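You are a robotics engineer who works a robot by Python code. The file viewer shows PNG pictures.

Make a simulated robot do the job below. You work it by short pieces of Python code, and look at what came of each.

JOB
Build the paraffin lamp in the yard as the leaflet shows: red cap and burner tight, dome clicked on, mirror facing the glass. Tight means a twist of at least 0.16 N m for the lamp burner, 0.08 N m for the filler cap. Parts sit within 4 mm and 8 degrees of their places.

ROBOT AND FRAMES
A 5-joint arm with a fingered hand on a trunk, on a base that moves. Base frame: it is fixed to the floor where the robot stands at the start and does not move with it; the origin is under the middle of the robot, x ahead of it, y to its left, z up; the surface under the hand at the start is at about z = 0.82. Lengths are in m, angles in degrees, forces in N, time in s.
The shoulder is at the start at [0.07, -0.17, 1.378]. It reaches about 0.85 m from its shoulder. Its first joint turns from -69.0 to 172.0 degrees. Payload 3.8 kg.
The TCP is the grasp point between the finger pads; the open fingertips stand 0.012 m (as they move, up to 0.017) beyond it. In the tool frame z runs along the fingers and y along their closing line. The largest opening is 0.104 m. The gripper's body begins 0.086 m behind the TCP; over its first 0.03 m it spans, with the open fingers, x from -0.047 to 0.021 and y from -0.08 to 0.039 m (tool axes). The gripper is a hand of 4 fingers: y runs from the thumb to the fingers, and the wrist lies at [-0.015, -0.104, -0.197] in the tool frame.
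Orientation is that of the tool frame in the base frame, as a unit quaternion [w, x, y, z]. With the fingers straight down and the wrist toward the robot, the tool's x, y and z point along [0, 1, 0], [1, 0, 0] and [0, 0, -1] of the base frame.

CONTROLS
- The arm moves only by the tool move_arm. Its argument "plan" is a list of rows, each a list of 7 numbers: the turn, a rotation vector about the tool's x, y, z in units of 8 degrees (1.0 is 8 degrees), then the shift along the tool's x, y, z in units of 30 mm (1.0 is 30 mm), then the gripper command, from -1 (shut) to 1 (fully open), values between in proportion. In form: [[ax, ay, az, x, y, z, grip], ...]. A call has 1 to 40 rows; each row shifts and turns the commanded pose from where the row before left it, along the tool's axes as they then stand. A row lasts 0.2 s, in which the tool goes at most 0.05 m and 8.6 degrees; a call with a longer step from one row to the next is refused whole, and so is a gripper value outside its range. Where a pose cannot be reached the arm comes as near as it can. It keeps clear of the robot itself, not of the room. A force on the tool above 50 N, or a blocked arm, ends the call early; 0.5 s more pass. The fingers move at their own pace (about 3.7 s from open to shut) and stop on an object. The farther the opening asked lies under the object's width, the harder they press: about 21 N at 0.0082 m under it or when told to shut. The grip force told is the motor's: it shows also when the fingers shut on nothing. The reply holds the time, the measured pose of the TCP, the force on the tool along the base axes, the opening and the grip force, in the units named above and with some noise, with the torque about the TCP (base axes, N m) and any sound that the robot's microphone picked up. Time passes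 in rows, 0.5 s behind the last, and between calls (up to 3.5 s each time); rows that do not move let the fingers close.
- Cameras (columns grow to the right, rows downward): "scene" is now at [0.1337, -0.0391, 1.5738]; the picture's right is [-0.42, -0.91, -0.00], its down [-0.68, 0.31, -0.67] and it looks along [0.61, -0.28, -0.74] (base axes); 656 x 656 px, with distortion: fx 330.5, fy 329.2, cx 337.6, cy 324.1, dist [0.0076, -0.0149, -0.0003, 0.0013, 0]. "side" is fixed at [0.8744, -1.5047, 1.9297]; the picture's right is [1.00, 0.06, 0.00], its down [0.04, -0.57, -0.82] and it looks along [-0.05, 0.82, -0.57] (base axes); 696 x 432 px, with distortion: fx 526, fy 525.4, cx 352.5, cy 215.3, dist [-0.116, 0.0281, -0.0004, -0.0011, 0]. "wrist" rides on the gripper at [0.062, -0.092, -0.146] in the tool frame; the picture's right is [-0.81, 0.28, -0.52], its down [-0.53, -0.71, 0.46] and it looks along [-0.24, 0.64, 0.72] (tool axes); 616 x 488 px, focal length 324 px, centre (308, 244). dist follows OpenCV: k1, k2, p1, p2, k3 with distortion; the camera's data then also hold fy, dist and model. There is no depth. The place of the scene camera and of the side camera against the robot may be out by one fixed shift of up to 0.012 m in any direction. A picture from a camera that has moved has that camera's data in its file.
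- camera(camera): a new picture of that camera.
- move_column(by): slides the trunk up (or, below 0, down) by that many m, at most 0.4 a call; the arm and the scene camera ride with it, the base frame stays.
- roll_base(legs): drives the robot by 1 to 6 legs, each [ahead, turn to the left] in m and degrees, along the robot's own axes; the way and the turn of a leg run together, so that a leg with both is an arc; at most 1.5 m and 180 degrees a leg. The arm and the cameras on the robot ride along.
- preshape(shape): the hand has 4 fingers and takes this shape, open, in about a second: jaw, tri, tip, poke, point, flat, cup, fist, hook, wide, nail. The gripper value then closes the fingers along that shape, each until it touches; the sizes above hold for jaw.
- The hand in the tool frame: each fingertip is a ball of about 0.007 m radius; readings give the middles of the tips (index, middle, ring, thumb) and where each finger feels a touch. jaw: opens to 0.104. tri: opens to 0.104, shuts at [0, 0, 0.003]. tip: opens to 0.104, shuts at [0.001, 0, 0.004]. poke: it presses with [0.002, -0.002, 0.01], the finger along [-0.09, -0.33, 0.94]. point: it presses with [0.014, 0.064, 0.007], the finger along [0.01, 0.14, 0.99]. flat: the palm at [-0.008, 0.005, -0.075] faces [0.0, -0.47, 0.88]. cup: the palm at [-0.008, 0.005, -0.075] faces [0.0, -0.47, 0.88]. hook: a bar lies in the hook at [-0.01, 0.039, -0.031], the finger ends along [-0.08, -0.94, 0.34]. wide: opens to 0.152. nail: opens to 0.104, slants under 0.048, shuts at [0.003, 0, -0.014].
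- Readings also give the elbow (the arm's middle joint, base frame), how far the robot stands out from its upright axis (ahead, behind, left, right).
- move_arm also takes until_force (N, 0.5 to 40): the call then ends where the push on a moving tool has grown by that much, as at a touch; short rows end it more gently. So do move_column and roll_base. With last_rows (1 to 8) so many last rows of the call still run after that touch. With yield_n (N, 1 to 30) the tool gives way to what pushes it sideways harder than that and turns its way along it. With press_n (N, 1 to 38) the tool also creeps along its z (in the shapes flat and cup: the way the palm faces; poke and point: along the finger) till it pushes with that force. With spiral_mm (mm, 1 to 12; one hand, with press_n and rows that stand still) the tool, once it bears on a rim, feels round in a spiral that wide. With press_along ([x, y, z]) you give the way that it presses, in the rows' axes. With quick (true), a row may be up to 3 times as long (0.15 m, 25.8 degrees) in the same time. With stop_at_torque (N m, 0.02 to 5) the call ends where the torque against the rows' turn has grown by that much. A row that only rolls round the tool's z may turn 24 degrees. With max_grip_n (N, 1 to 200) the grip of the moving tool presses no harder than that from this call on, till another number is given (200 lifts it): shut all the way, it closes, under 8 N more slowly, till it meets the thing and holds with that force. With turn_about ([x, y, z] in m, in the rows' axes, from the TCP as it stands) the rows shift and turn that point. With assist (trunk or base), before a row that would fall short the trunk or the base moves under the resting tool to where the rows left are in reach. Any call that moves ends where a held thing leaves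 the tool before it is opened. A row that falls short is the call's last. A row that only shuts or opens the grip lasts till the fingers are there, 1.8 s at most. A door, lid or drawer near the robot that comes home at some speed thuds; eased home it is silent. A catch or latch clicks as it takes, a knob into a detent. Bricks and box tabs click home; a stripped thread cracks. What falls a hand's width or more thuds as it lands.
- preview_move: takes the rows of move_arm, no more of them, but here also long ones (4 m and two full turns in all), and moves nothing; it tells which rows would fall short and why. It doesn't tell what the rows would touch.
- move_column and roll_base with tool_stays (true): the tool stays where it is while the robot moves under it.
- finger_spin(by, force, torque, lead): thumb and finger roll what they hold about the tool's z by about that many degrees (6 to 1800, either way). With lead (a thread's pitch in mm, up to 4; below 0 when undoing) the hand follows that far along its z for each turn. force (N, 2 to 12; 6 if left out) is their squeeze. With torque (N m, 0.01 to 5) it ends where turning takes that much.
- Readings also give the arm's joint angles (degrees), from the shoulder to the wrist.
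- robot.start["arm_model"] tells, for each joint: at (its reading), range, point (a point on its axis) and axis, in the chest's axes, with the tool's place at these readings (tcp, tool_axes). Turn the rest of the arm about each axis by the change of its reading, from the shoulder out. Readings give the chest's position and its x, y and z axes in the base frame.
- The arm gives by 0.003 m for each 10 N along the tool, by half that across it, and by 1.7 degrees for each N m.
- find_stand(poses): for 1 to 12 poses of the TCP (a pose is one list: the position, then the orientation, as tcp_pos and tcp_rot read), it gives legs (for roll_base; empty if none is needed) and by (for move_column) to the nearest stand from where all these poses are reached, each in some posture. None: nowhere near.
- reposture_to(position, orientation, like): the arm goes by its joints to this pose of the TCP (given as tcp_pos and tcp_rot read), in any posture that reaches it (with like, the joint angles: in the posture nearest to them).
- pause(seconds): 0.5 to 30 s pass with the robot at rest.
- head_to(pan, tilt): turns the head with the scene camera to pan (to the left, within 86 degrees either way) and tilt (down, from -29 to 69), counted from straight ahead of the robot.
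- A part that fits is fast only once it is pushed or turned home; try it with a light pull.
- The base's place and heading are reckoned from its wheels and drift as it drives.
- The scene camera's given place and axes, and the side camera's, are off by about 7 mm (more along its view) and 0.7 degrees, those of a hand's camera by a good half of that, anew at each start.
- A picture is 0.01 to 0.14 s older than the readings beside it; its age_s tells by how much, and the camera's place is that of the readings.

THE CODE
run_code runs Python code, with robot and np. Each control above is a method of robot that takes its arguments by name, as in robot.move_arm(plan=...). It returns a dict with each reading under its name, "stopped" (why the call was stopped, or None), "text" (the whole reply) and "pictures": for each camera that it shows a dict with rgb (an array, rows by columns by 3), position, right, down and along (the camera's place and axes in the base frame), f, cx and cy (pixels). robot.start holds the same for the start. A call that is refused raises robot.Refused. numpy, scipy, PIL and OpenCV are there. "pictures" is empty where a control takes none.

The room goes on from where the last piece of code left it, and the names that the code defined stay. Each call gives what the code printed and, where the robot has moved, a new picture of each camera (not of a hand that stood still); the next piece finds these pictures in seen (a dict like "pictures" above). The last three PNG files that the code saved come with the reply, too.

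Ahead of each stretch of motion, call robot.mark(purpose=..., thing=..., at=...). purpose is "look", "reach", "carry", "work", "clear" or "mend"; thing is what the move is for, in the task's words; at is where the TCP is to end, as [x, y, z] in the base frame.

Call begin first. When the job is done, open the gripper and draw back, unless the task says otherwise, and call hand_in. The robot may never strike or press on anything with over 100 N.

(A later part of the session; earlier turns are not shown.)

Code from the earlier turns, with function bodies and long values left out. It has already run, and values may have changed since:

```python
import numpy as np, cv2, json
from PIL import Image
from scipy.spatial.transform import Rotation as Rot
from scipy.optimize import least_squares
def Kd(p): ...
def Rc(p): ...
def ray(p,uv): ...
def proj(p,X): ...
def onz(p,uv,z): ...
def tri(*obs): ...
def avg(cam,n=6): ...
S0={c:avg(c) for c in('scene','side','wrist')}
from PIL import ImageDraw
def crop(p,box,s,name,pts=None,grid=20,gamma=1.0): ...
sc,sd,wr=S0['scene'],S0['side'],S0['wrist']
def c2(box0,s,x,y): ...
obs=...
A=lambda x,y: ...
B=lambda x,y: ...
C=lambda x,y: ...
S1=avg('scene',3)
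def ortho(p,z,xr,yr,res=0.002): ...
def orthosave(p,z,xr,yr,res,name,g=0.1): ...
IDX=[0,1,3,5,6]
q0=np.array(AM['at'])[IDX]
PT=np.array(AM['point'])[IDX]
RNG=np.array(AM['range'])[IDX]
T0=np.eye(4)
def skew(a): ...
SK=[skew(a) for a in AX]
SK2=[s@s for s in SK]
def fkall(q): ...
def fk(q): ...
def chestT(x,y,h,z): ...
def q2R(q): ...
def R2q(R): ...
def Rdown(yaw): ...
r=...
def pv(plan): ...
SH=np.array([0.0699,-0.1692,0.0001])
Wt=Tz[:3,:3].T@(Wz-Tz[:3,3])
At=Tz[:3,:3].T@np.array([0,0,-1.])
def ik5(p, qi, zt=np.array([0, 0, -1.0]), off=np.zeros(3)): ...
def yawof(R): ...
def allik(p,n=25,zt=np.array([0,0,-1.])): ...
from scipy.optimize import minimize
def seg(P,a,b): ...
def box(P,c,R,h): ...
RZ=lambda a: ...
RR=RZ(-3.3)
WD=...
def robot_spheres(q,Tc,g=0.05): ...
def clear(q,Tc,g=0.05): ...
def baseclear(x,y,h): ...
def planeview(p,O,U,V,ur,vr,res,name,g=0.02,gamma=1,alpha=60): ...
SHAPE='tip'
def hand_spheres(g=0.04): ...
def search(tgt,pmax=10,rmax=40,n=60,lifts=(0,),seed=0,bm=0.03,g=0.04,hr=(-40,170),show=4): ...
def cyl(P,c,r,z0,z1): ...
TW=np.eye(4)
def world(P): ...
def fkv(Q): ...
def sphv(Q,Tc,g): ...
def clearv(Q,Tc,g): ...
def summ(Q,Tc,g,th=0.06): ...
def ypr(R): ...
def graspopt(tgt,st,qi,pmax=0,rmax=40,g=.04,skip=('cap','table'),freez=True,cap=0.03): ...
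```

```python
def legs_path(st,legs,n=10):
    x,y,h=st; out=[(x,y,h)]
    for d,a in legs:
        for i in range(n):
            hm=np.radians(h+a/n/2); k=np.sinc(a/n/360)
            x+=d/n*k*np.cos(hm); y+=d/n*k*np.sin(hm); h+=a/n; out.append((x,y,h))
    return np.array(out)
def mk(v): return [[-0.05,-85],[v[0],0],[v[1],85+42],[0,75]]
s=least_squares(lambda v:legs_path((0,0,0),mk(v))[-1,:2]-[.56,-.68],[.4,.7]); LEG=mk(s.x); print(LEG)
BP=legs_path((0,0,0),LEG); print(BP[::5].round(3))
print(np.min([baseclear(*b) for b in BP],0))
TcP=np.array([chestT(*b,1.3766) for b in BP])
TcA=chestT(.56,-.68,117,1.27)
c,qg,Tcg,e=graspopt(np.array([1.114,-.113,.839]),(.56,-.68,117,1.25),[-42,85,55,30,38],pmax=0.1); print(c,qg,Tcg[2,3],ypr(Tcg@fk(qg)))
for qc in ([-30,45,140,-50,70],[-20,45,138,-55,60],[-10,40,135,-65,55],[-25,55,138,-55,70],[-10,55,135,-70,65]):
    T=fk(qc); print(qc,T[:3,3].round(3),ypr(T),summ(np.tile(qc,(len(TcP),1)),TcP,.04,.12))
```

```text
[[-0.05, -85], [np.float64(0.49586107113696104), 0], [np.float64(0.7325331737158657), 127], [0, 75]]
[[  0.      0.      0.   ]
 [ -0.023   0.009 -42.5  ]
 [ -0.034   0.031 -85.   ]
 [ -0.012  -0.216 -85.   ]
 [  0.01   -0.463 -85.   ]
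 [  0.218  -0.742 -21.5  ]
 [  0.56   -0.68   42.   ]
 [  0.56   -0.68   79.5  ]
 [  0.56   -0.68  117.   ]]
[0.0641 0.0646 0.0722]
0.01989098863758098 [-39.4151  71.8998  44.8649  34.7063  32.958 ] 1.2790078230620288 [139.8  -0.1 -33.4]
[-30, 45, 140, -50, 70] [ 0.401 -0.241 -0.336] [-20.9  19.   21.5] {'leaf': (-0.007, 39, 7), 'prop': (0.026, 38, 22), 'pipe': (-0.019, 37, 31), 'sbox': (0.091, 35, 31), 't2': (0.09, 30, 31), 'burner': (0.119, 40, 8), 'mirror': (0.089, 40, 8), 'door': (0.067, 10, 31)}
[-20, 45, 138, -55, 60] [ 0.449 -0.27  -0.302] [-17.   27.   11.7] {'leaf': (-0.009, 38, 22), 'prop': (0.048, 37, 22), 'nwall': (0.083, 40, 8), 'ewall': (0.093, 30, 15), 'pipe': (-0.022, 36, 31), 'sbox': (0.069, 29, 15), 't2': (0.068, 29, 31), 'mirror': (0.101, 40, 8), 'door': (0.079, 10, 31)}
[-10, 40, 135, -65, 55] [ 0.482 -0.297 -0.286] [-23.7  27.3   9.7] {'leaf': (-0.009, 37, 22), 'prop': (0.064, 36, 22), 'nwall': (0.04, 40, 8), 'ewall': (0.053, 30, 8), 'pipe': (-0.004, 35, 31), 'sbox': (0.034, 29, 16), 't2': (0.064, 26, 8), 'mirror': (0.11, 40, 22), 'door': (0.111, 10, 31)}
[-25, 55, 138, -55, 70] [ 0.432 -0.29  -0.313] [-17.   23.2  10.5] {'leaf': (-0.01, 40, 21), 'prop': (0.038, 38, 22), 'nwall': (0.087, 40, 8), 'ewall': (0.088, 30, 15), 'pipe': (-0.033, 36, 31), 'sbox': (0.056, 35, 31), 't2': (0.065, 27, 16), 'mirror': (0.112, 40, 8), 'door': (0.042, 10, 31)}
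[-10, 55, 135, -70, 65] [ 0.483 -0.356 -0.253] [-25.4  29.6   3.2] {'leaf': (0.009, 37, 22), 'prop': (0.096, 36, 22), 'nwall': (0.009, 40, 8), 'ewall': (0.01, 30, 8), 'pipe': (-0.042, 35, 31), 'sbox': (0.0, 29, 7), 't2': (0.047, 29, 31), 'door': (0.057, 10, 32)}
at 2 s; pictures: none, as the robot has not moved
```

```python
def iq(v):
    D,T=clearv(np.tile(v*20,(len(TcP),1)),TcP,.04); return 10*(np.concatenate([d.min(1) for d in D.values()])-0.06)
for wq in ([1,1,1,.5,.3],):
    s=minimize(lambda v:np.sum(wq*(v-q0/20)**2)+np.sum(wq*(v-qg/20)**2),np.array([10,15,135,-70,30])/20,method='SLSQP',bounds=list(zip((RNG[:,0]+3)/20,(RNG[:,1]-3)/20)),constraints=[{'type':'ineq','fun':iq}])
    qc=s.x*20;T=fk(qc); print(s.success,qc,T[:3,3].round(3),ypr(T),summ(np.tile(qc,(len(TcP),1)),TcP,.04,.12))
for qc in ([10,10,140,-85,20],[15,15,140,-95,25],[12,15,140,-85,40],[5,15,140,-65,40],[20,15,140,-105,30]):
    T=fk(qc); print(qc,T[:3,3].round(3),ypr(T),summ(np.tile(qc,(len(TcP),1)),TcP,.04,.12))
```

```text
True [-50.934   20.1602  96.6524  41.0464  75.6779] [ 0.226 -0.192 -0.464] [-33.7  18.   62.7] {'leaf': (0.06, 40, 16), 'pipe': (0.06, 40, 31), 'table': (0.06, 39, 17), 'tank': (0.067, 40, 8)}
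[10, 10, 140, -85, 20] [ 0.513 -0.194 -0.217] [-14.6  27.9   8.3] {'leaf': (0.046, 36, 22), 'nwall': (0.057, 39, 8), 'ewall': (0.104, 30, 15), 'pipe': (0.01, 29, 17), 'sbox': (0.096, 28, 8), 'mirror': (0.118, 40, 22)}
[15, 15, 140, -95, 25] [ 0.51  -0.223 -0.205] [-19.4  24.1   7.4] {'leaf': (0.06, 36, 22), 'prop': (0.112, 40, 31), 'nwall': (0.047, 39, 8), 'ewall': (0.085, 30, 8), 'pipe': (-0.002, 29, 22), 'sbox': (0.084, 29, 15), 't2': (0.107, 26, 8)}
[12, 15, 140, -85, 40] [ 0.525 -0.209 -0.191] [-30.7  26.9  22.3] {'leaf': (0.072, 36, 22), 'nwall': (0.04, 39, 8), 'ewall': (0.084, 30, 8), 'pipe': (0.017, 29, 17), 'sbox': (0.079, 28, 8)}
[5, 15, 140, -65, 40] [ 0.53  -0.192 -0.177] [-29.1  38.   24.5] {'leaf': (0.083, 36, 22), 'nwall': (0.045, 39, 8), 'ewall': (0.096, 30, 8), 'pipe': (0.026, 29, 17), 'sbox': (0.084, 28, 8)}
[20, 15, 140, -105, 30] [ 0.505 -0.226 -0.194] [-25.7  18.8  10.9] {'leaf': (0.072, 37, 22), 'prop': (0.095, 40, 31), 'nwall': (0.05, 39, 8), 'ewall': (0.083, 30, 15), 'pipe': (0.004, 29, 22), 'sbox': (0.076, 29, 15), 't2': (0.111, 26, 8)}
at 2 s; pictures: none, as the robot has not moved
```

```python
s=minimize(lambda v:np.sum(wq*(v-q0/20)**2)+np.sum(wq*(v-qg/20)**2),np.array([20,10,140,-40,30])/20,method='SLSQP',bounds=list(zip((RNG[:,0]+3)/20,(RNG[:,1]-3)/20)),constraints=[{'type':'ineq','fun':lambda v:np.r_[iq(v),10*(fk(v*20)[2,3]+0.25)]}])
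qc=s.x*20;T=fk(qc); print(s.success,qc,T[:3,3].round(3),ypr(T),summ(np.tile(qc,(len(TcP),1)),TcP,.04,.12))
for qc in ([25,10,140,-70,30],[15,10,141,-40,40],[5,15,141,-30,40],[30,15,140,-90,30]):
    T=fk(qc); print(qc,T[:3,3].round(3),ypr(T),summ(np.tile(qc,(len(TcP),1)),TcP,.04,.12))
TcH=TcP.copy(); TcH[:,2,3]=1.48
for qc in ([10,10,140,-85,20],[15,15,140,-95,25],[0,15,140,-65,40],[15,10,140,-108,20]):
    T=fk(qc); print('high',qc,T[:3,3].round(3),ypr(T),summ(np.tile(qc,(len(TcP),1)),TcH,.04,.12))
```

```text
True [-41.2573  24.0174 120.9636  38.876   83.93  ] [ 0.321 -0.139 -0.25 ] [-35.9  34.5  54.9] {'leaf': (0.083, 40, 15), 'prop': (0.112, 39, 15), 'nwall': (0.09, 0, 22), 'pipe': (0.06, 30, 15)}
[25, 10, 140, -70, 30] [ 0.565 -0.181 -0.034] [-31.6  53.   20.8] {'leaf': (0.086, 40, 31), 'prop': (0.097, 40, 31), 'nwall': (0.021, 38, 8), 'ewall': (0.085, 30, 8), 'pipe': (0.038, 30, 31), 'sbox': (0.113, 28, 22)}
[15, 10, 141, -40, 40] [ 0.536 -0.155  0.004] [-56.5  62.8  26.1] {'leaf': (0.115, 40, 31), 'nwall': (0.061, 0, 23), 'pipe': (0.062, 31, 31)}
[5, 15, 141, -30, 40] [ 0.518 -0.156 -0.042] [-47.9  66.8  21.1] {'nwall': (0.071, 0, 23), 'pipe': (0.067, 33, 31)}
[30, 15, 140, -90, 30] [ 0.556 -0.218 -0.064] [-27.7  41.5  16.7] {'leaf': (0.069, 40, 31), 'prop': (0.082, 40, 31), 'nwall': (0.012, 39, 8), 'ewall': (0.06, 30, 8), 'pipe': (0.021, 30, 33), 'sbox': (0.084, 28, 8)}
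high [10, 10, 140, -85, 20] [ 0.513 -0.194 -0.217] [-14.6  27.9   8.3] {'nwall': (0.057, 39, 8), 'ewall': (0.104, 30, 15), 'pipe': (0.065, 29, 16), 'sbox': (0.097, 28, 8)}
high [15, 15, 140, -95, 25] [ 0.51  -0.223 -0.205] [-19.4  24.1   7.4] {'nwall': (0.047, 39, 8), 'ewall': (0.085, 30, 8), 'pipe': (0.05, 29, 8), 'sbox': (0.091, 28, 8)}
high [0, 15, 140, -65, 40] [ 0.513 -0.192 -0.217] [-27.4  33.6  23.7] {'nwall': (0.059, 39, 8), 'ewall': (0.107, 30, 8), 'pipe': (0.071, 29, 16), 'sbox': (0.1, 28, 8)}
high [15, 10, 140, -108, 20] [ 0.475 -0.203 -0.246] [-17.1  10.7   5.1] {'nwall': (0.066, 0, 23), 'ewall': (0.108, 30, 15), 'pipe': (0.061, 29, 8), 'sbox': (0.113, 29, 16)}
at 2 s; pictures: none, as the robot has not moved
```

```python
ST={'r':r}
LOG=[]
def upd(r,show=True):
    ST['r']=r; LOG.append({k:v for k,v in r.items() if k!='pictures'})
    if show:
        skip=('pictures','text','chest axes','stands out','elbow','head pan, tilt','shape','tcp_rot')
        print({k:v for k,v in r.items() if k not in skip},'ypr',ypr(q2R(r['tcp_rot'])))
        keys=set(r.keys())
        ex=[l for l in r['text'].split('\n') if l.split(':')[0] not in keys]
        if ex: print('  TEXT:',ex)
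    return r
def now():
    r=robot.camera(camera='wrist'); return r
def Tof(r):
    T=np.eye(4);T[:3,:3]=q2R(r['tcp_rot']);T[:3,3]=r['tcp_pos'];return T
def Qof(r): return np.array(r['joint angles'])[IDX]
def Cof(r):
    T=np.eye(4);T[:3,:3]=Rot.from_matrix(np.array(r['chest axes']).T).as_matrix();T[:3,3]=r['chest position'];return T
def gv(g): return float(np.clip(2*g/0.104-1,-1,1))
def rows_of(Ts,grip):
    out=[]; G=np.broadcast_to(grip,len(Ts)-1)
    for a,b,g in zip(Ts[:-1],Ts[1:],G):
        d=np.linalg.inv(a)@b
        out.append([float(x) for x in np.r_[np.degrees(Rot.from_matrix(d[:3,:3]).as_rotvec())/8,d[:3,3]/0.03,g]])
    return out
from scipy.interpolate import PchipInterpolator,CubicSpline
def timed(Qw,step=0.035,ang=7.5,jmax=9,ease=0.35):
    Qw=np.array(Qw,float); s=np.r_[0,np.cumsum(np.linalg.norm(np.diff(Qw,axis=0),axis=1)+1e-6)]
    f=PchipInterpolator(s,Qw) ; u=np.linspace(0,s[-1],400); Q=f(u); T,_=fkv(Q)
    dp=np.linalg.norm(np.diff(T[:,:3,3],axis=0),axis=1)/step
    da=np.degrees((Rot.from_matrix(T[:-1,:3,:3]).inv()*Rot.from_matrix(T[1:,:3,:3])).magnitude())/ang
    dj=np.abs(np.diff(Q,axis=0)).max(1)/jmax
    c=np.r_[0,np.cumsum(np.maximum(np.maximum(dp,da),dj)+1e-9)]
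    n=1
    while True:
        i=np.arange(n); w=np.minimum(1,ease*np.minimum(i+1,n-i))
        if w.sum()>=c[-1]: break
        n+=1
    return f(np.interp(np.r_[0,np.cumsum(w)]/w.sum()*c[-1],c,u))
r=now(); print(r.keys())
r=robot.start; print(np.linalg.inv(Cof(r)@fk(Qof(r)))@Tof(r))
qc=np.array([-15,20,138,-8,55.]);T=fk(qc); print(T[:3,3].round(3),ypr(T),summ(np.tile(qc,(len(TcP),1)),TcP,.04,.12))
Q=timed([q0,qc]); print(len(Q),summ(Q,Cof(r),.08,.12))
Ts=Cof(r)@fkv(Q)[0]
for q,T in zip(Q,Ts): print(q.round(0),T[:3,3].round(3),ypr(T))
print(pv(rows_of(Ts,gv(.042))))
```

```text
dict_keys(['stopped', 'text', 'taken', 'pictures'])
[[ 1.     -0.0027 -0.0015  0.0017]
 [ 0.0027  1.      0.0014  0.0007]
 [ 0.0015 -0.0014  1.     -0.0008]
 [ 0.      0.      0.      1.    ]]
[ 0.465 -0.139 -0.132] [-42.3  57.4  31.1] {'leaf': (0.116, 40, 1), 'nwall': (0.084, 0, 22), 'pipe': (0.062, 30, 0)}
16 {'nwall': (0.078, 15, 22), 'tank': (0.091, 3, 8), 'mirror': (0.085, 10, 22)}
[-53. 125. 111. -21. 125.] [ 0.479 -0.374  1.027] [ 0. -0.  0.]
[-52. 122. 112. -21. 123.] [ 0.472 -0.374  1.027] [-0.2  0.5  1.4]
[-50. 116. 113. -20. 119.] [ 0.46  -0.371  1.026] [-0.5  1.7  4.4]
[-46. 107. 116. -19. 113.] [ 0.445 -0.36   1.024] [-0.7  4.1  8.8]
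[-43.  98. 118. -18. 107.] [ 0.435 -0.343  1.025] [-0.9  7.4 13.4]
[-40.  89. 120. -17. 101.] [ 0.43  -0.32   1.029] [-1.1 11.5 17.8]
[-37.  80. 122. -15.  95.] [ 0.429 -0.294  1.038] [-1.7 16.4 21.9]
[-34.  72. 125. -14.  89.] [ 0.432 -0.266  1.052] [-2.8 22.  25.5]
[-31.  63. 127. -13.  84.] [ 0.437 -0.239  1.071] [-4.7 28.  28.2]
[-28.  55. 129. -12.  79.] [ 0.444 -0.214  1.093] [-7.4 33.9 30.1]
[-25.  48. 131. -11.  74.] [ 0.45  -0.193  1.119] [-11.2  39.6  31.2]
[-23.  41. 133. -11.  69.] [ 0.456 -0.175  1.148] [-16.1  45.   31.7]
[-20.  34. 134. -10.  64.] [ 0.461 -0.16   1.178] [-22.7  49.9  31.7]
[-18.  27. 136.  -9.  60.] [ 0.464 -0.148  1.21 ] [-31.1  54.1  31.5]
[-16.  22. 137.  -8.  57.] [ 0.464 -0.142  1.233] [-38.3  56.5  31.2]
[-15.  20. 138.  -8.  55.] [ 0.465 -0.14   1.245] [-42.3  57.4  31.1]
every row is in reach
at 2 s; pictures: scene, wrist, side
```

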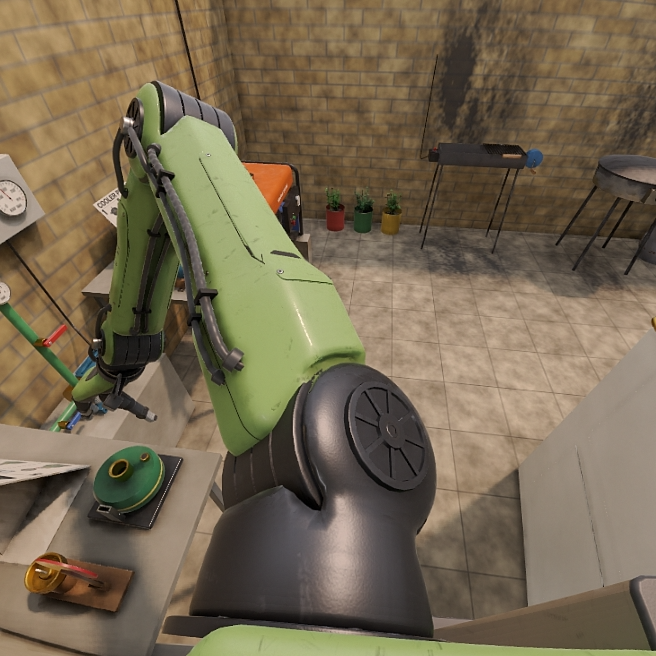

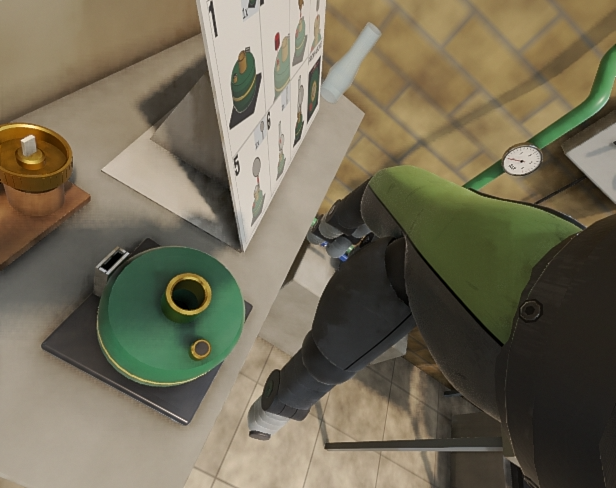

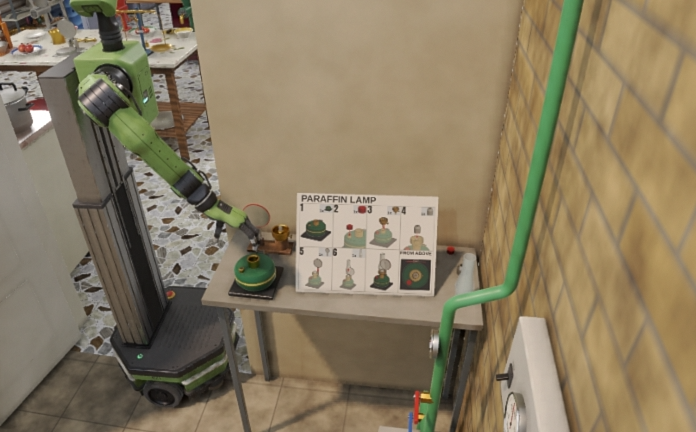

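```python
VIEWS=[dict(r={k:v for k,v in robot.start.items() if k!='pictures'},stand=0,**S0),dict(r={k:v for k,v in ST['r'].items() if k!='pictures'},stand=0,scene=S1)]
VIEWS[1]['r']=dict(VIEWS[0]['r'])
STAND=[0]
def snap(cams=('scene','side','wrist'),n=3):
    v=dict(r={k:x for k,x in ST['r'].items() if k!='pictures'},stand=STAND[0])
    for c in cams: v[c]=avg(c,n)
    VIEWS.append(v); print('view',len(VIEWS)-1); return v
def modelerr(r):
    d=np.linalg.inv(Cof(r)@fk(Qof(r)))@Tof(r); return (d[:3,3]*1000).round(1),np.degrees(Rot.from_matrix(d[:3,:3]).as_rotvec()).round(2)
robot.mark(purpose='reach',thing='red filler cap (tuck the arm for the drive)',at=[0.465,-0.14,1.245])
upd(robot.head_to(pan=-15,tilt=42),False)
upd(robot.preshape(shape='tip'))
RW=rows_of(Ts,gv(.042))
r=upd(robot.move_arm(plan=RW[:8])); print(modelerr(r)); snap()
r=upd(robot.move_arm(plan=RW[8:])); print(modelerr(r)); v=snap()
crop(VIEWS[2]['wrist'],(0,0,616,488),2,'a.png',grid=40)
crop(VIEWS[2]['scene'],(250,200,600,500),3.5,'b.png',grid=40)
```

```text
{'stopped': None, 't': 4.4, 'tcp_pos': [0.4799, -0.3721, 1.028], 'wrist_force': [-0.1, 0.3, 0.3], 'ft_torque': [0.02, -0.02, 0.01], 'finger_gap': 0.0977, 'gripper_force': 0.0, 'fingertips': [[0.0002, 0.0579, 0.0023], [-0.0091, -0.0025, -0.0417], [-0.0246, -0.0075, -0.0498], [0.0001, -0.0594, 0.0015]], 'joint angles': [-53.0, 124.8, 0.0, 110.9, 0.0, -20.9, 124.8], 'trunk travel left (down, up)': [-0.83, 0.11], 'robot x, y, heading': [0.0025, -0.0015, -0.1], 'chest position': [-0.0001, -0.001, 1.3766]} ypr [-0.2  0.1 -0.1]
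{'stopped': None, 't': 6.7, 'tcp_pos': [0.4369, -0.2383, 1.0712], 'wrist_force': [-0.2, -0.6, -0.6], 'ft_torque': [0.02, -0.01, -0.02], 'finger_gap': 0.0409, 'gripper_force': 0.1, 'fingertips': [[-0.0001, 0.029, 0.0041], [-0.0086, -0.004, -0.0473], [-0.025, -0.0071, -0.0545], [0.0003, -0.0292, 0.0026]], 'joint angles': [-30.7, 62.7, 0.0, 126.6, 0.0, -13.2, 83.4], "joints allow a turn about the tool's z of": [0.0, 0.0], 'trunk travel left (down, up)': [-0.83, 0.11], 'robot x, y, heading': [0.0025, -0.0015, -0.1], 'chest position': [0.0007, -0.0016, 1.3792]} ypr [-4.9 28.  28.3]
(array([ 1.5, -1.1,  0.6]), array([ 0.05,  0.03, -0.03]))
view 2
{'stopped': None, 't': 8.6, 'tcp_pos': [0.4634, -0.1386, 1.2467], 'wrist_force': [-0.2, 0.1, 0.0], 'ft_torque': [-0.01, 0.0, -0.01], 'finger_gap': 0.0409, 'gripper_force': 0.1, 'fingertips': [[-0.0001, 0.029, 0.0041], [-0.0086, -0.004, -0.0473], [-0.025, -0.0071, -0.0545], [0.0003, -0.0292, 0.0026]], 'joint angles': [-15.1, 20.2, 0.0, 138.3, 0.0, -8.3, 55.0], "joints allow a turn about the tool's z of": [0.0, -10.0], 'trunk travel left (down, up)': [-0.83, 0.11], 'robot x, y, heading': [0.0025, -0.0015, -0.1], 'chest position': [-0.0002, 0.0001, 1.3772]} ypr [-42.   57.4  31. ]
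(array([ 0. ,  0.7, -0.4]), array([-0.01, -0.08,  0.06]))
view 3
at 9 s; pictures: scene, wrist, side, a.png, b.png
```

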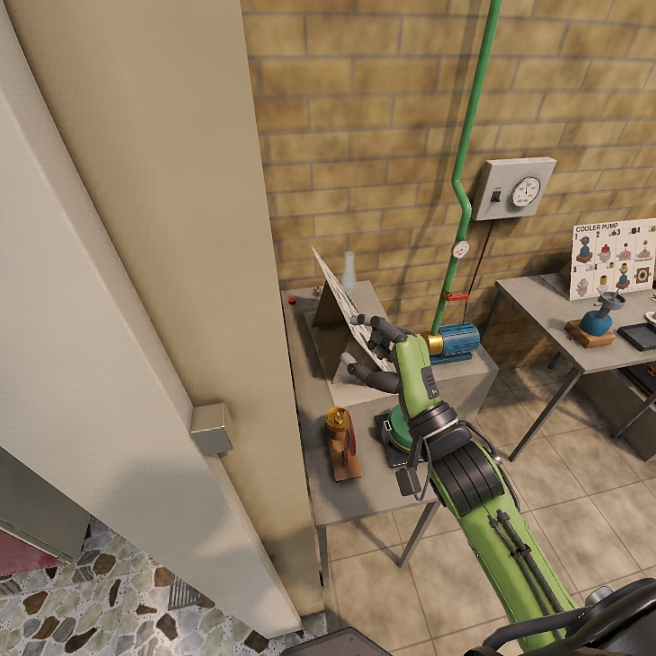

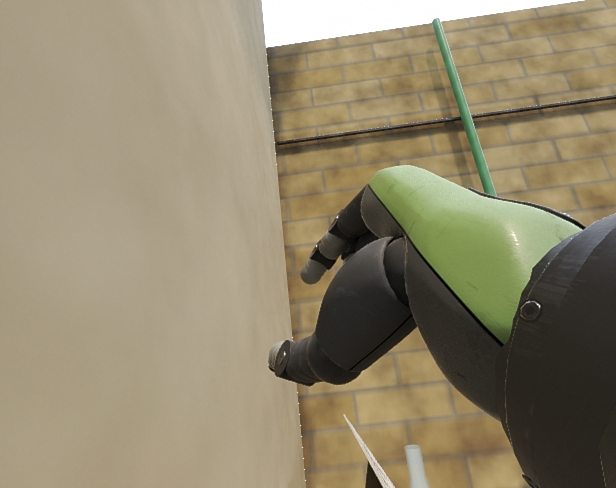

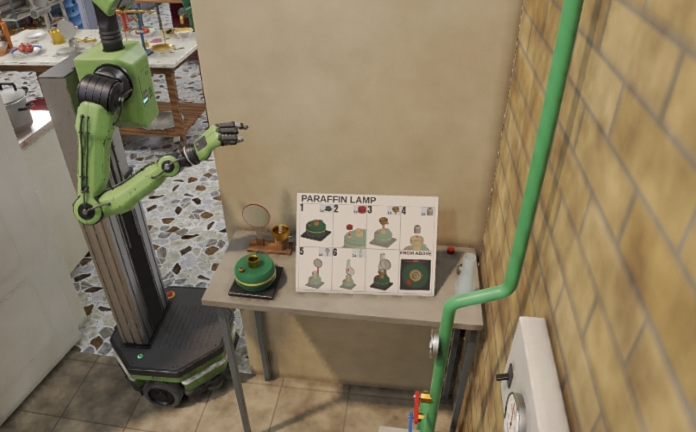

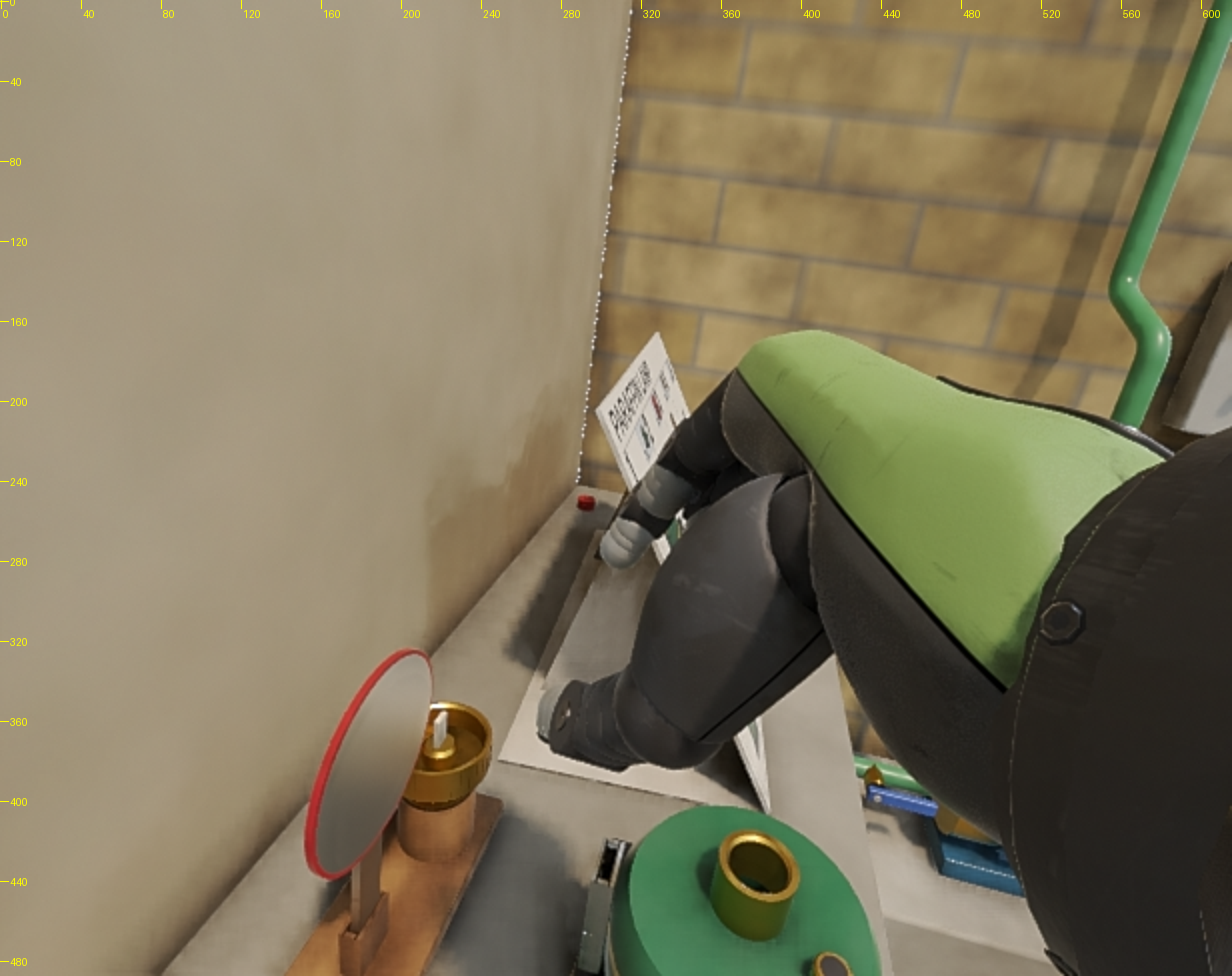

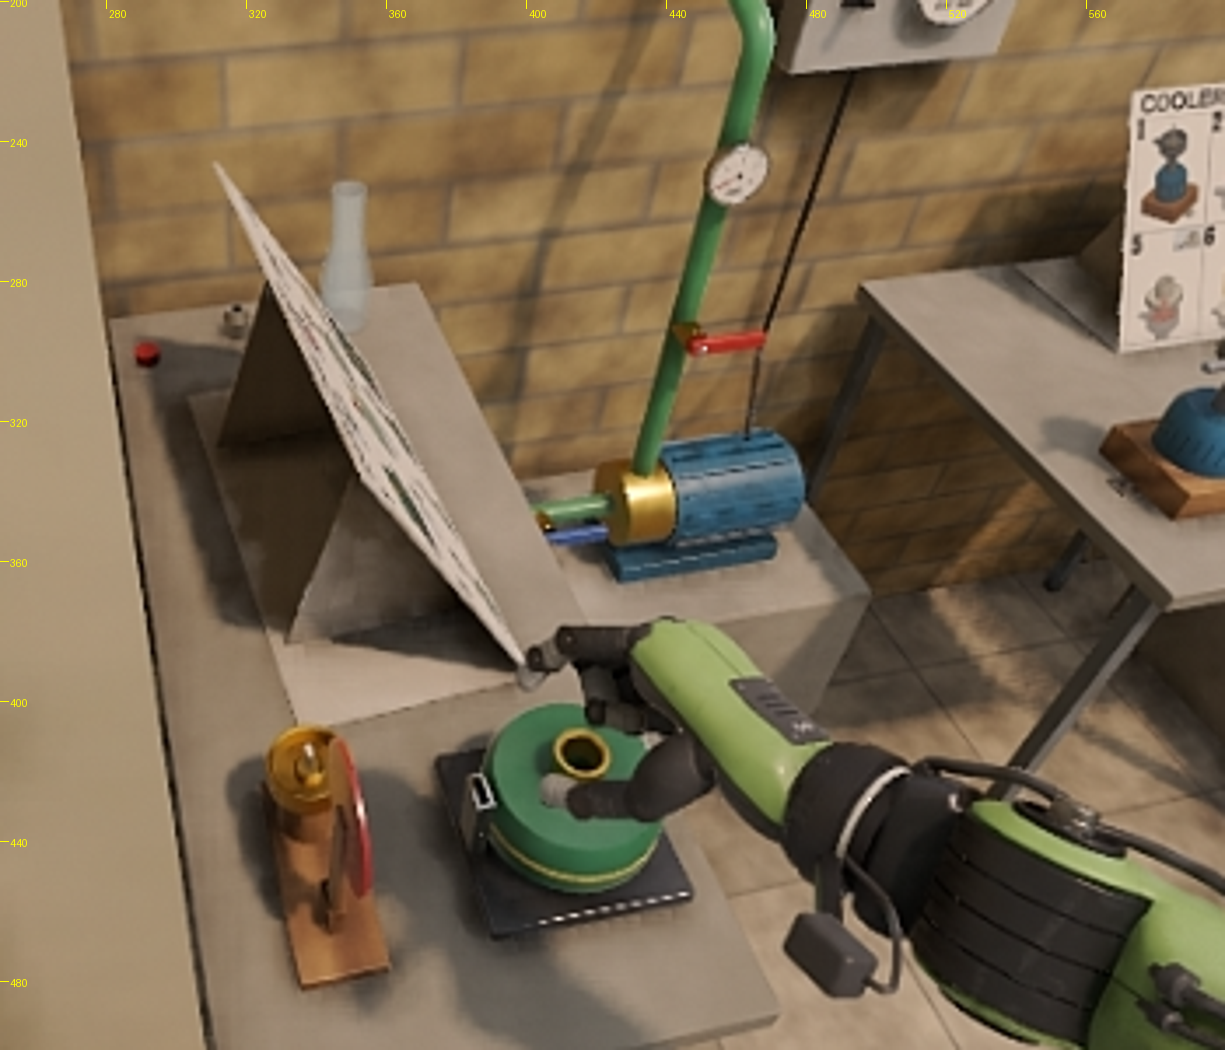

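```python
PTS={k:tri(*o)[0] for k,o in obs.items()}
PTS['gauge']=np.array([1.0059,-0.6949,1.0187]); PTS['sock']=np.array([.507,-.247,.895]); PTS['leafbase']=np.array([.623,-.155,.828]); PTS['plateNW']=np.array([.44,-.236,.84])
OBS=[]  # (view,cam,name,uv)
for k,o in obs.items():
    for p,uv in o:
        c='scene' if p is sc else 'side' if p is sd else 'wrist'
        OBS.append((0,c,k,np.array(uv,float)))
def montage(items,name,half=16,s=7,cols=6,gamma=.85):
    n=len(items); W=2*half*s; im=Image.new('RGB',(cols*W,-(-n//cols)*W)); d=ImageDraw.Draw(im); meta=[]
    for i,(vi,c,k,uv) in enumerate(items):
        u0,v0=int(round(uv[0]))-half,int(round(uv[1]))-half
        a=(255*(np.asarray(VIEWS[vi][c]['rgb'])/255.)**gamma).astype('uint8')
        t=Image.fromarray(a).crop((u0,v0,u0+2*half,v0+2*half)).resize((W,W),Image.BICUBIC)
        X,Y=(i%cols)*W,(i//cols)*W; im.paste(t,(X,Y)); d.rectangle([X,Y,X+W,Y+W],outline='black'); d.text((X+3,Y+2),f'{i}: v{vi} {c} {k}',fill='yellow')
        px,py=X+(uv[0]-u0+.5)*s,Y+(uv[1]-v0+.5)*s; d.ellipse([px-1.5,py-1.5,px+1.5,py+1.5],fill='magenta')
        meta.append((vi,c,k,u0,v0,X,Y,s))
    im.save(name); return meta
def take(meta,picks):
    for i,(x,y) in picks.items():
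        vi,c,k,u0,v0,X,Y,s=meta[i]
        OBS[:]=[o for o in OBS if o[:3]!=(vi,c,k)]
        OBS.append((vi,c,k,np.array([u0+(x-X)/s-.5,v0+(y-Y)/s-.5])))
def items_for(vi,c,names=None,cam=None):
    p=cam or VIEWS[vi][c]; H,W=p['rgb'].shape[:2]; out=[]
    for k in names or PTS:
        X=PTS[k]
        if (X-p['position'])@p['along']<0.05: continue
        uv=proj(p,X)[0]
        if 0<uv[0]<W and 0<uv[1]<H: out.append((vi,c,k,uv))
    return out
it=items_for(2,'wrist',['neck','filler','sock','wick','burner','leafBL','leafbase','cap','tableNE','leafTR','leafTL'])+items_for(3,'wrist',['leafTR','glassTop'])+items_for(1,'scene',['neck','filler','sock','plateSW','plateNW','plateNE','leafBL','tableSW'])+items_for(0,'wrist',['gauge'])+items_for(0,'scene',['gauge','tableSW'])
m1=montage(it,'a.png',half=22,s=5)
it=items_for(2,'scene',['neck','sock','wick','plateSW','plateNW','plateNE','cap','dome','glassTop','tableSE','tableNE','leafTR','leafTL','tableSW','gauge'])+items_for(0,'side',['gauge','leafTR','leafTL','tableSW'])
m2=montage(it,'b.png',half=11,s=10)
v=VIEWS[3]; T=Tof(v['r'])
tips=np.array(v['r']['fingertips'])@T[:3,:3].T+T[:3,3]
crop(v['scene'],(335,300,525,530),5,'c.png',pts=proj(v['scene'],np.r_[tips,[v['wrist']['position']],[T[:3,3]+T[:3,:3]@(Wt+At*s) for s in(0,.055,.1)]]),grid=20,gamma=.7)
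```

```text
at 9 s; pictures: a.png, b.png, c.png
```

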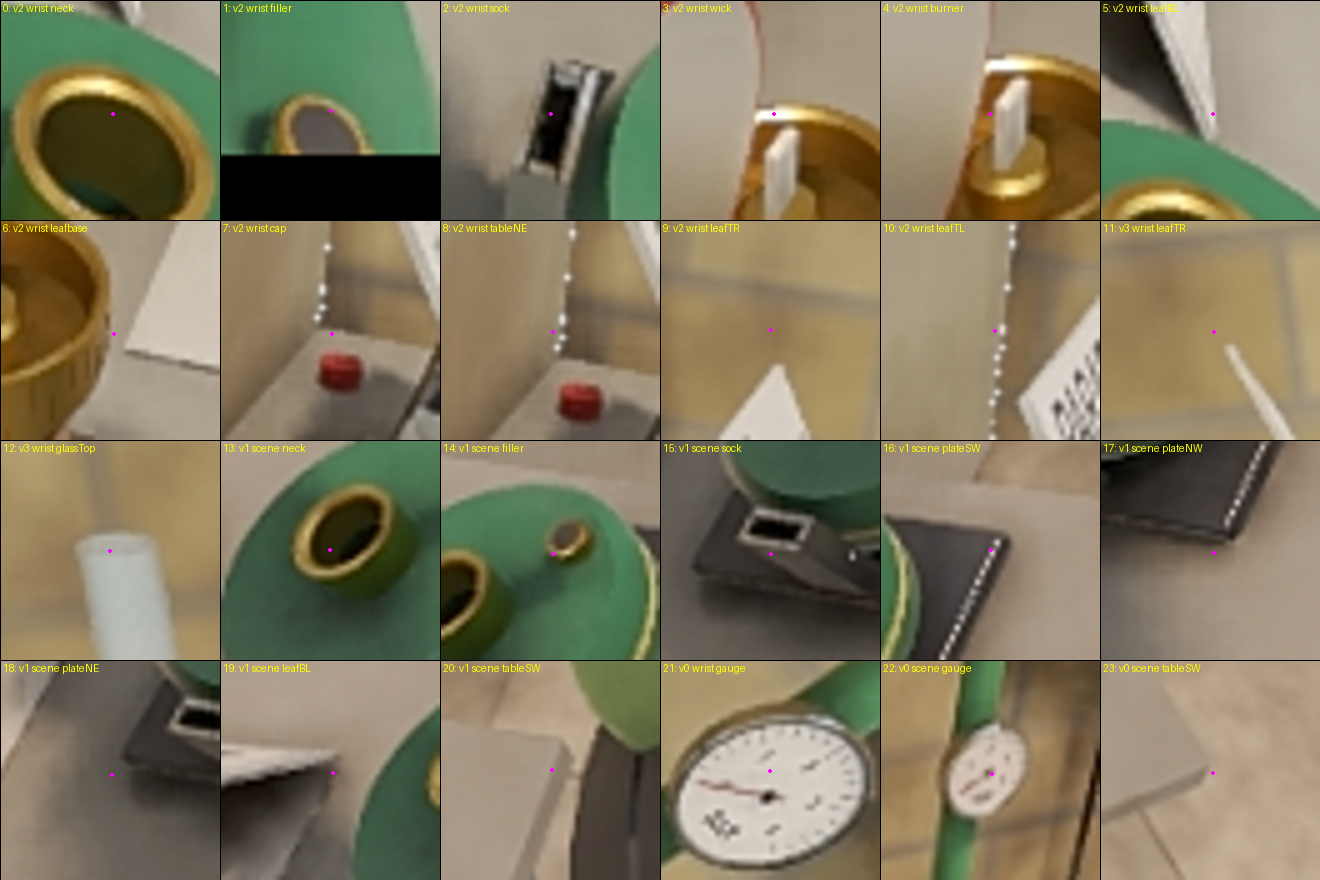

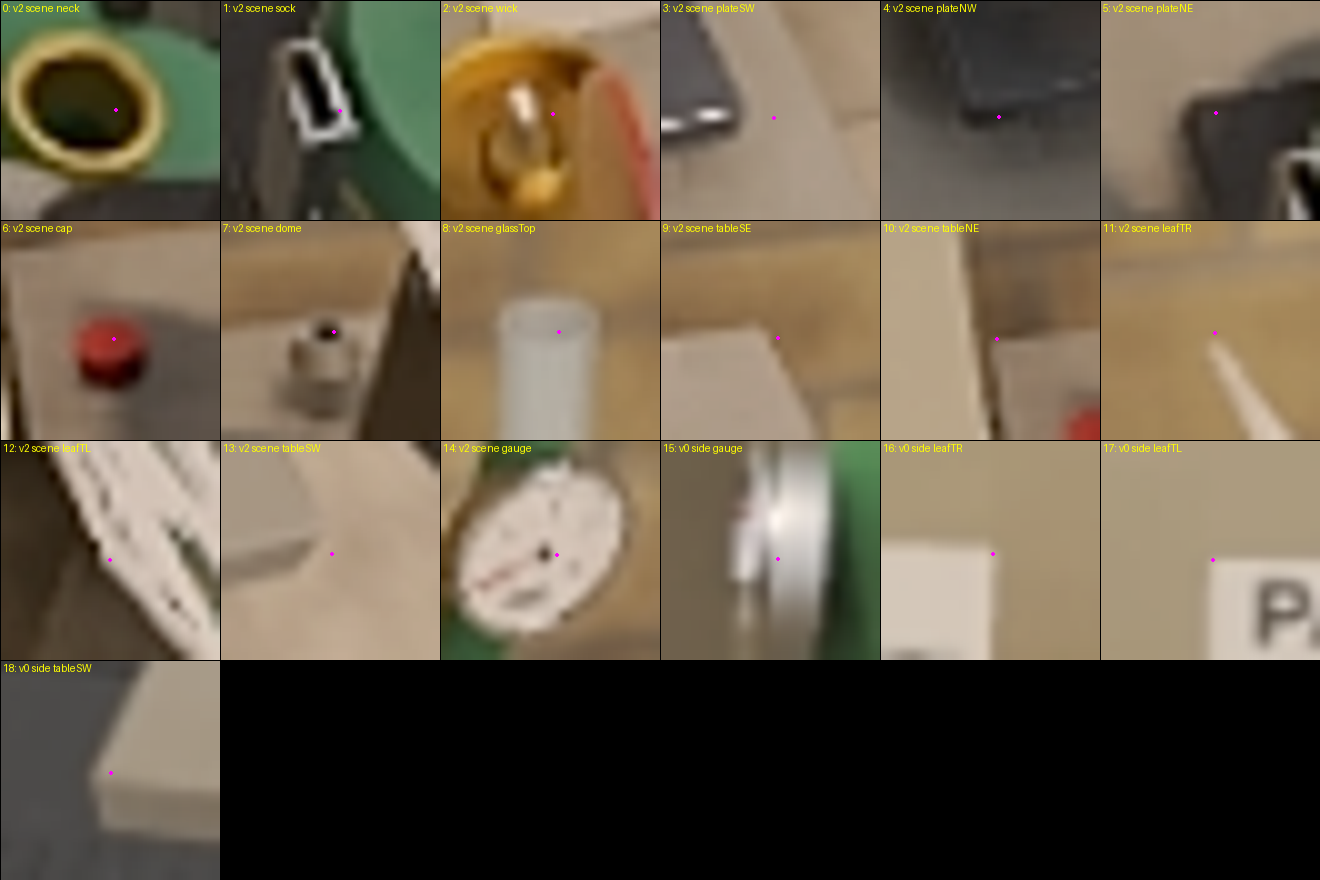

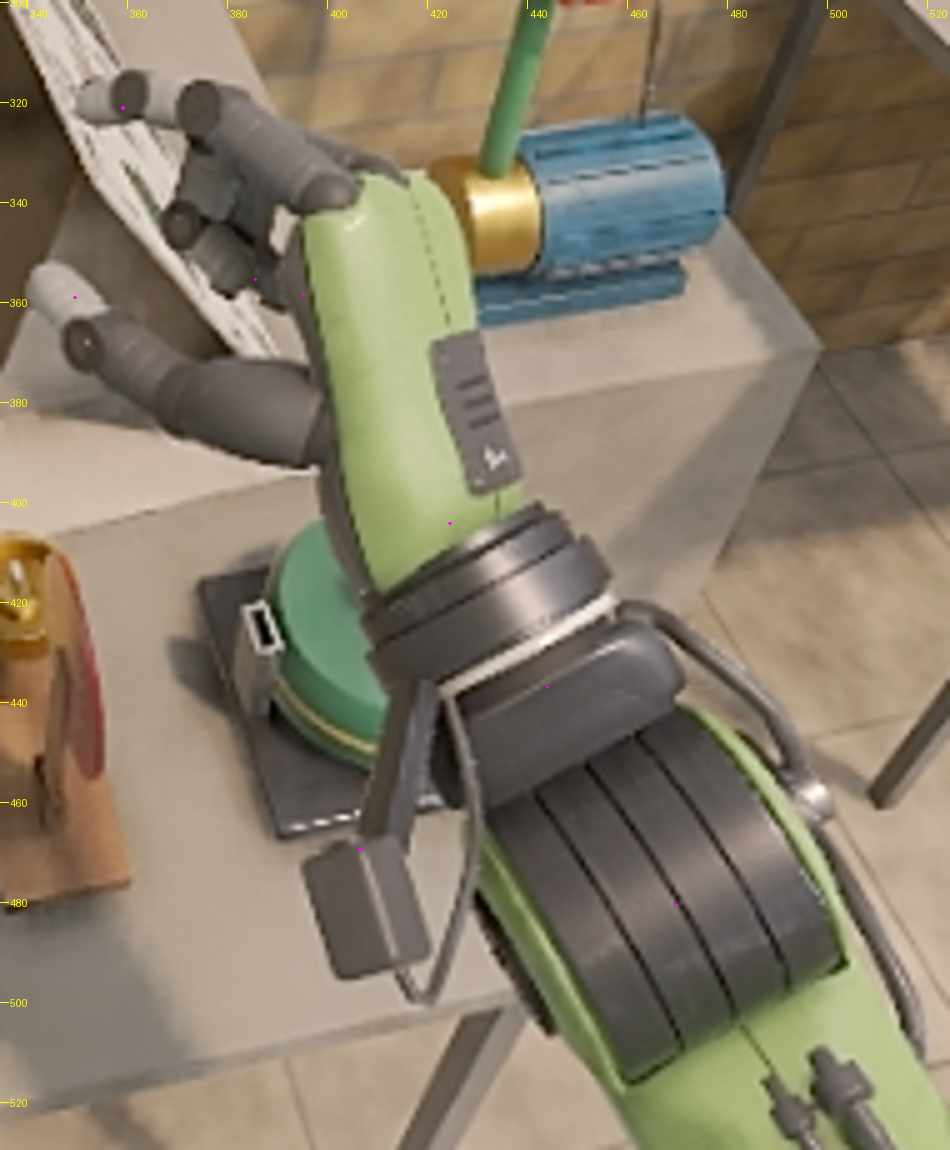

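```python
take(m1,{0:(113,146),2:(560,120),3:(782,137),5:(1211,138),6:(125,352),7:(340,360),8:(558,359),9:(780,363),10:(1017,402),11:(1228,344),12:(116,545),13:(342,532),14:(567,537),15:(775,527),16:(1007,536),17:(1233,539),18:(123,759),19:(339,758),20:(570,745),21:(768,797),22:(989,773),23:(1208,765)})
take(m2,{0:(85,101),1:(320,90),2:(522,103),3:(740,120),4:(962,122),5:(1180,102),6:(110,344),7:(326,331),8:(549,320),9:(762,326),10:(994,340),11:(1211,340),12:(106,556),13:(318,538),14:(544,554),15:(745,550),16:(994,547),17:(1212,559),18:(91,777)})
TOBS=[(3,'scene',0,np.array([353.9,319.9])),(3,'scene',3,np.array([345.1,356.9])),(2,'scene',0,np.array([400.6,392.6])),(2,'scene',3,np.array([407.8,425.2]))]
CAL=dict(scene=np.zeros(6),side=np.zeros(6),wrist=np.zeros(6),shift=np.zeros(3)); ODO={0:np.zeros(3)}; OPIV={0:np.zeros(2)}
def odoT(s,o=None):
    o=ODO[s] if o is None else o; T=np.eye(4); c,sn=np.cos(o[2]),np.sin(o[2]); T[:2,:2]=[[c,-sn],[sn,c]]; T[:2,3]=o[:2]+OPIV[s]-T[:2,:2]@OPIV[s]; return T
def camfix(p,c,s,cal=None,odo=None,jit=None):
    cal=cal or CAL; e=cal[c] if jit is None else cal[c]+jit
    if c=='side': p=dict(p,**{k:sd[k] for k in('position','right','down','along')})
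    R=Rc(p).T; pos=p['position']+R@e[:3]; R=R@cv2.Rodrigues(np.array(e[3:]))[0]
    if c!='wrist': pos=pos+cal['shift']
    if c!='side':
        T=odoT(s,None if odo is None else odo[s]); pos=T[:3,:3]@pos+T[:3,3]; R=T[:3,:3]@R
    return dict(p,position=pos,right=R[:,0],down=R[:,1],along=R[:,2])
def CAM(vi,c):
    vi=vi%len(VIEWS); return camfix(VIEWS[vi][c],c,VIEWS[vi]['stand'],jit=JIT.get((vi,c)))
JIT={}
TABLEPTS=['tableSE','tableNE','tableSW']
def BA(verbose=True):
    names=[k for k in PTS if sum(o[2]==k for o in OBS)>=2]; stands=sorted(s for s in ODO if s)
    groups={}
    for vi,c,k,uv in OBS:
        if k in names: groups.setdefault((vi,c),[]).append((names.index(k),uv))
    gk=[g for g in groups if g[1]!='side']
    def unp(x):
        cal=dict(scene=x[0:6],side=x[6:12],wrist=x[12:18],shift=x[18:21]); odo={0:np.zeros(3)}; i=21
        for s in stands: odo[s]=x[i:i+3]; i+=3
        jit={}
        for g in gk: jit[g]=x[i:i+6]; i+=6
        return cal,odo,jit,x[i:].reshape(-1,3)
    def res(x,det=False):
        cal,odo,jit,X=unp(x); out=[];dd=[]
        for (vi,c),L in groups.items():
            p=camfix(VIEWS[vi][c],c,VIEWS[vi]['stand'],cal,odo,jit.get((vi,c)))
            e=proj(p,X[[l[0] for l in L]])-np.array([l[1] for l in L]); out.append(e.ravel()/0.4)
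            if det: dd+=[(vi,c,names[l[0]],ee.round(1)) for l,ee in zip(L,e)]
        for vi,c,f,uv in TOBS:
            v=VIEWS[vi]; p=camfix(v[c],c,v['stand'],cal,odo,jit.get((vi,c))); T=odoT(v['stand'],odo[v['stand']])@Tof(v['r'])
            e=proj(p,T[:3,:3]@v['r']['fingertips'][f]+T[:3,3])[0]-uv; out.append(e/(2.0 if c=='wrist' else 0.9))
            if det: dd.append((vi,c,'tip%d'%f,e.round(1)))
        for c,sp,sr in(('scene',.006,.009),('side',.007,.009),('wrist',.003,.005)): out.append(cal[c]/np.r_[sp,sp,sp*1.4,sr,sr,sr])
        out.append(cal['shift']/.006)
        for s in stands: out.append(odo[s]/.1)
        for g in gk: out.append(jit[g]/np.r_[[.0002]*3,[.0005]*3])
        zs=np.array([X[names.index(k),2] for k in TABLEPTS if k in names]); out.append((zs-zs.mean())/.001)
        return dd if det else np.concatenate(out)
    x0=np.r_[CAL['scene'],CAL['side'],CAL['wrist'],CAL['shift'],np.ravel([ODO[s] for s in stands]),np.zeros(6*len(gk)),np.ravel([PTS[k] for k in names])]
    s=least_squares(res,x0,loss='soft_l1',f_scale=2,x_scale=.003)
    cal,odo,jit,X=unp(s.x); CAL.update(cal); ODO.update(odo); JIT.update(jit)
    sig=np.sqrt(np.diag(np.linalg.inv(s.jac.T@s.jac+1e-6*np.eye(len(x0))))); sg=unp(sig)
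    for k,xx in zip(names,X): PTS[k]=xx
    for c in CAL: print(c,(CAL[c][:3]*1000).round(1),np.degrees(CAL[c][3:]).round(2),'+-',(sg[0][c][:3]*1000).round(1),np.degrees(sg[0][c][3:]).round(2))
    for s_ in stands: print('odo',s_,(ODO[s_][:2]*1000).round(1),np.degrees(ODO[s_][2]).round(2),'+-',(sg[1][s_]*1000).round(1))
    if verbose:
        for k,xx,e in zip(names,X,sg[3]):
            if verbose is True or k in verbose: print(k,xx,(e*1000).round(1))
    dd=res(s.x,True); print('rms',np.sqrt(np.mean([d[3]@d[3] for d in dd])).round(2),[d for d in dd if np.abs(d[3]).max()>1.0])
BA()
it=[]
for vi,c in((2,'wrist'),(0,'wrist'),(2,'side'),(3,'side'),(0,'side'),(0,'scene'),(1,'scene'),(2,'scene'),(3,'scene')):
    T=Tof(VIEWS[vi]['r'])
    for f in (0,3): it.append((vi,c,f,proj(CAM(vi,c),T[:3,:3]@VIEWS[vi]['r']['fingertips'][f]+T[:3,3])[0]))
m1=montage(it[:4],'a.png',half=25,s=6,cols=4,gamma=.7); m2=montage(it[4:],'b.png',half=11,s=10,gamma=.7)
```

```text
scene [-0.1  7.4 -7.1] [ 0.03  0.38 -0.16] +- [2.  3.4 2.9] [0.11 0.12 0.09]
side [ 8.6 -2.8 -4.6] [-0.64 -0.19 -0.18] +- [5.8 5.1 6.5] [0.18 0.19 0.11]
wrist [ 3.2 -2.2 -8.1] [ 0.16 -0.02  0.23] +- [1.1 0.9 1. ] [0.11 0.1  0.08]
shift [ 2.  -3.6  3.5] [] +- [1.8 1.7 4.1] []
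neck [ 0.5018 -0.3176  0.92  ] [1.2 1.2 1.4]
filler [ 0.4725 -0.3504  0.9035] [1.2 1.3 1.8]
plateSW [ 0.4304 -0.3819  0.8296] [1.1 1.4 2.1]
plateNW [ 0.4399 -0.2391  0.8261] [1.2 1.2 2. ]
plateNE [ 0.5765 -0.2491  0.8288] [1.5 1.2 2. ]
plateSE [ 0.5667 -0.3905  0.8316] [1.5 1.5 2.1]
sock [ 0.5058 -0.251   0.8953] [1.3 1.1 1.5]
wick [ 0.5538 -0.1442  0.9154] [1.4 1.1 1.4]
burner [ 0.5534 -0.141   0.8986] [1.5 1.3 1.8]
leafBL [ 0.633  -0.3507  0.8217] [1.6 1.4 1.9]
leafbase [ 0.6267 -0.1589  0.8211] [1.9 1.3 2.3]
cap [ 1.12   -0.1205  0.8321] [3.5 1.8 2.3]
dome [ 1.1429 -0.2249  0.8516] [3.5 2.  2.3]
glassTop [ 1.1391 -0.3454  0.9829] [3.3 1.7 1.7]
tableSE [ 1.1892 -0.4492  0.8165] [3.5 2.1 2. ]
tableNE [ 1.2074 -0.0911  0.8163] [3.8 2.  2.2]
leafTR [ 1.0504 -0.1918  1.0842] [3.  1.4 1.5]
leafTL [ 0.6297 -0.1982  1.0829] [1.6 1.1 1.1]
leafBR [ 1.0531 -0.3442  0.8224] [3.1 1.9 2.1]
tableSW [ 0.3485 -0.4016  0.8161] [1.2 1.5 1.9]
gauge [ 1.0074 -0.7067  1.0187] [2.7 2.6 1.4]
rms 0.42 []
at 9 s; pictures: a.png, b.png
```

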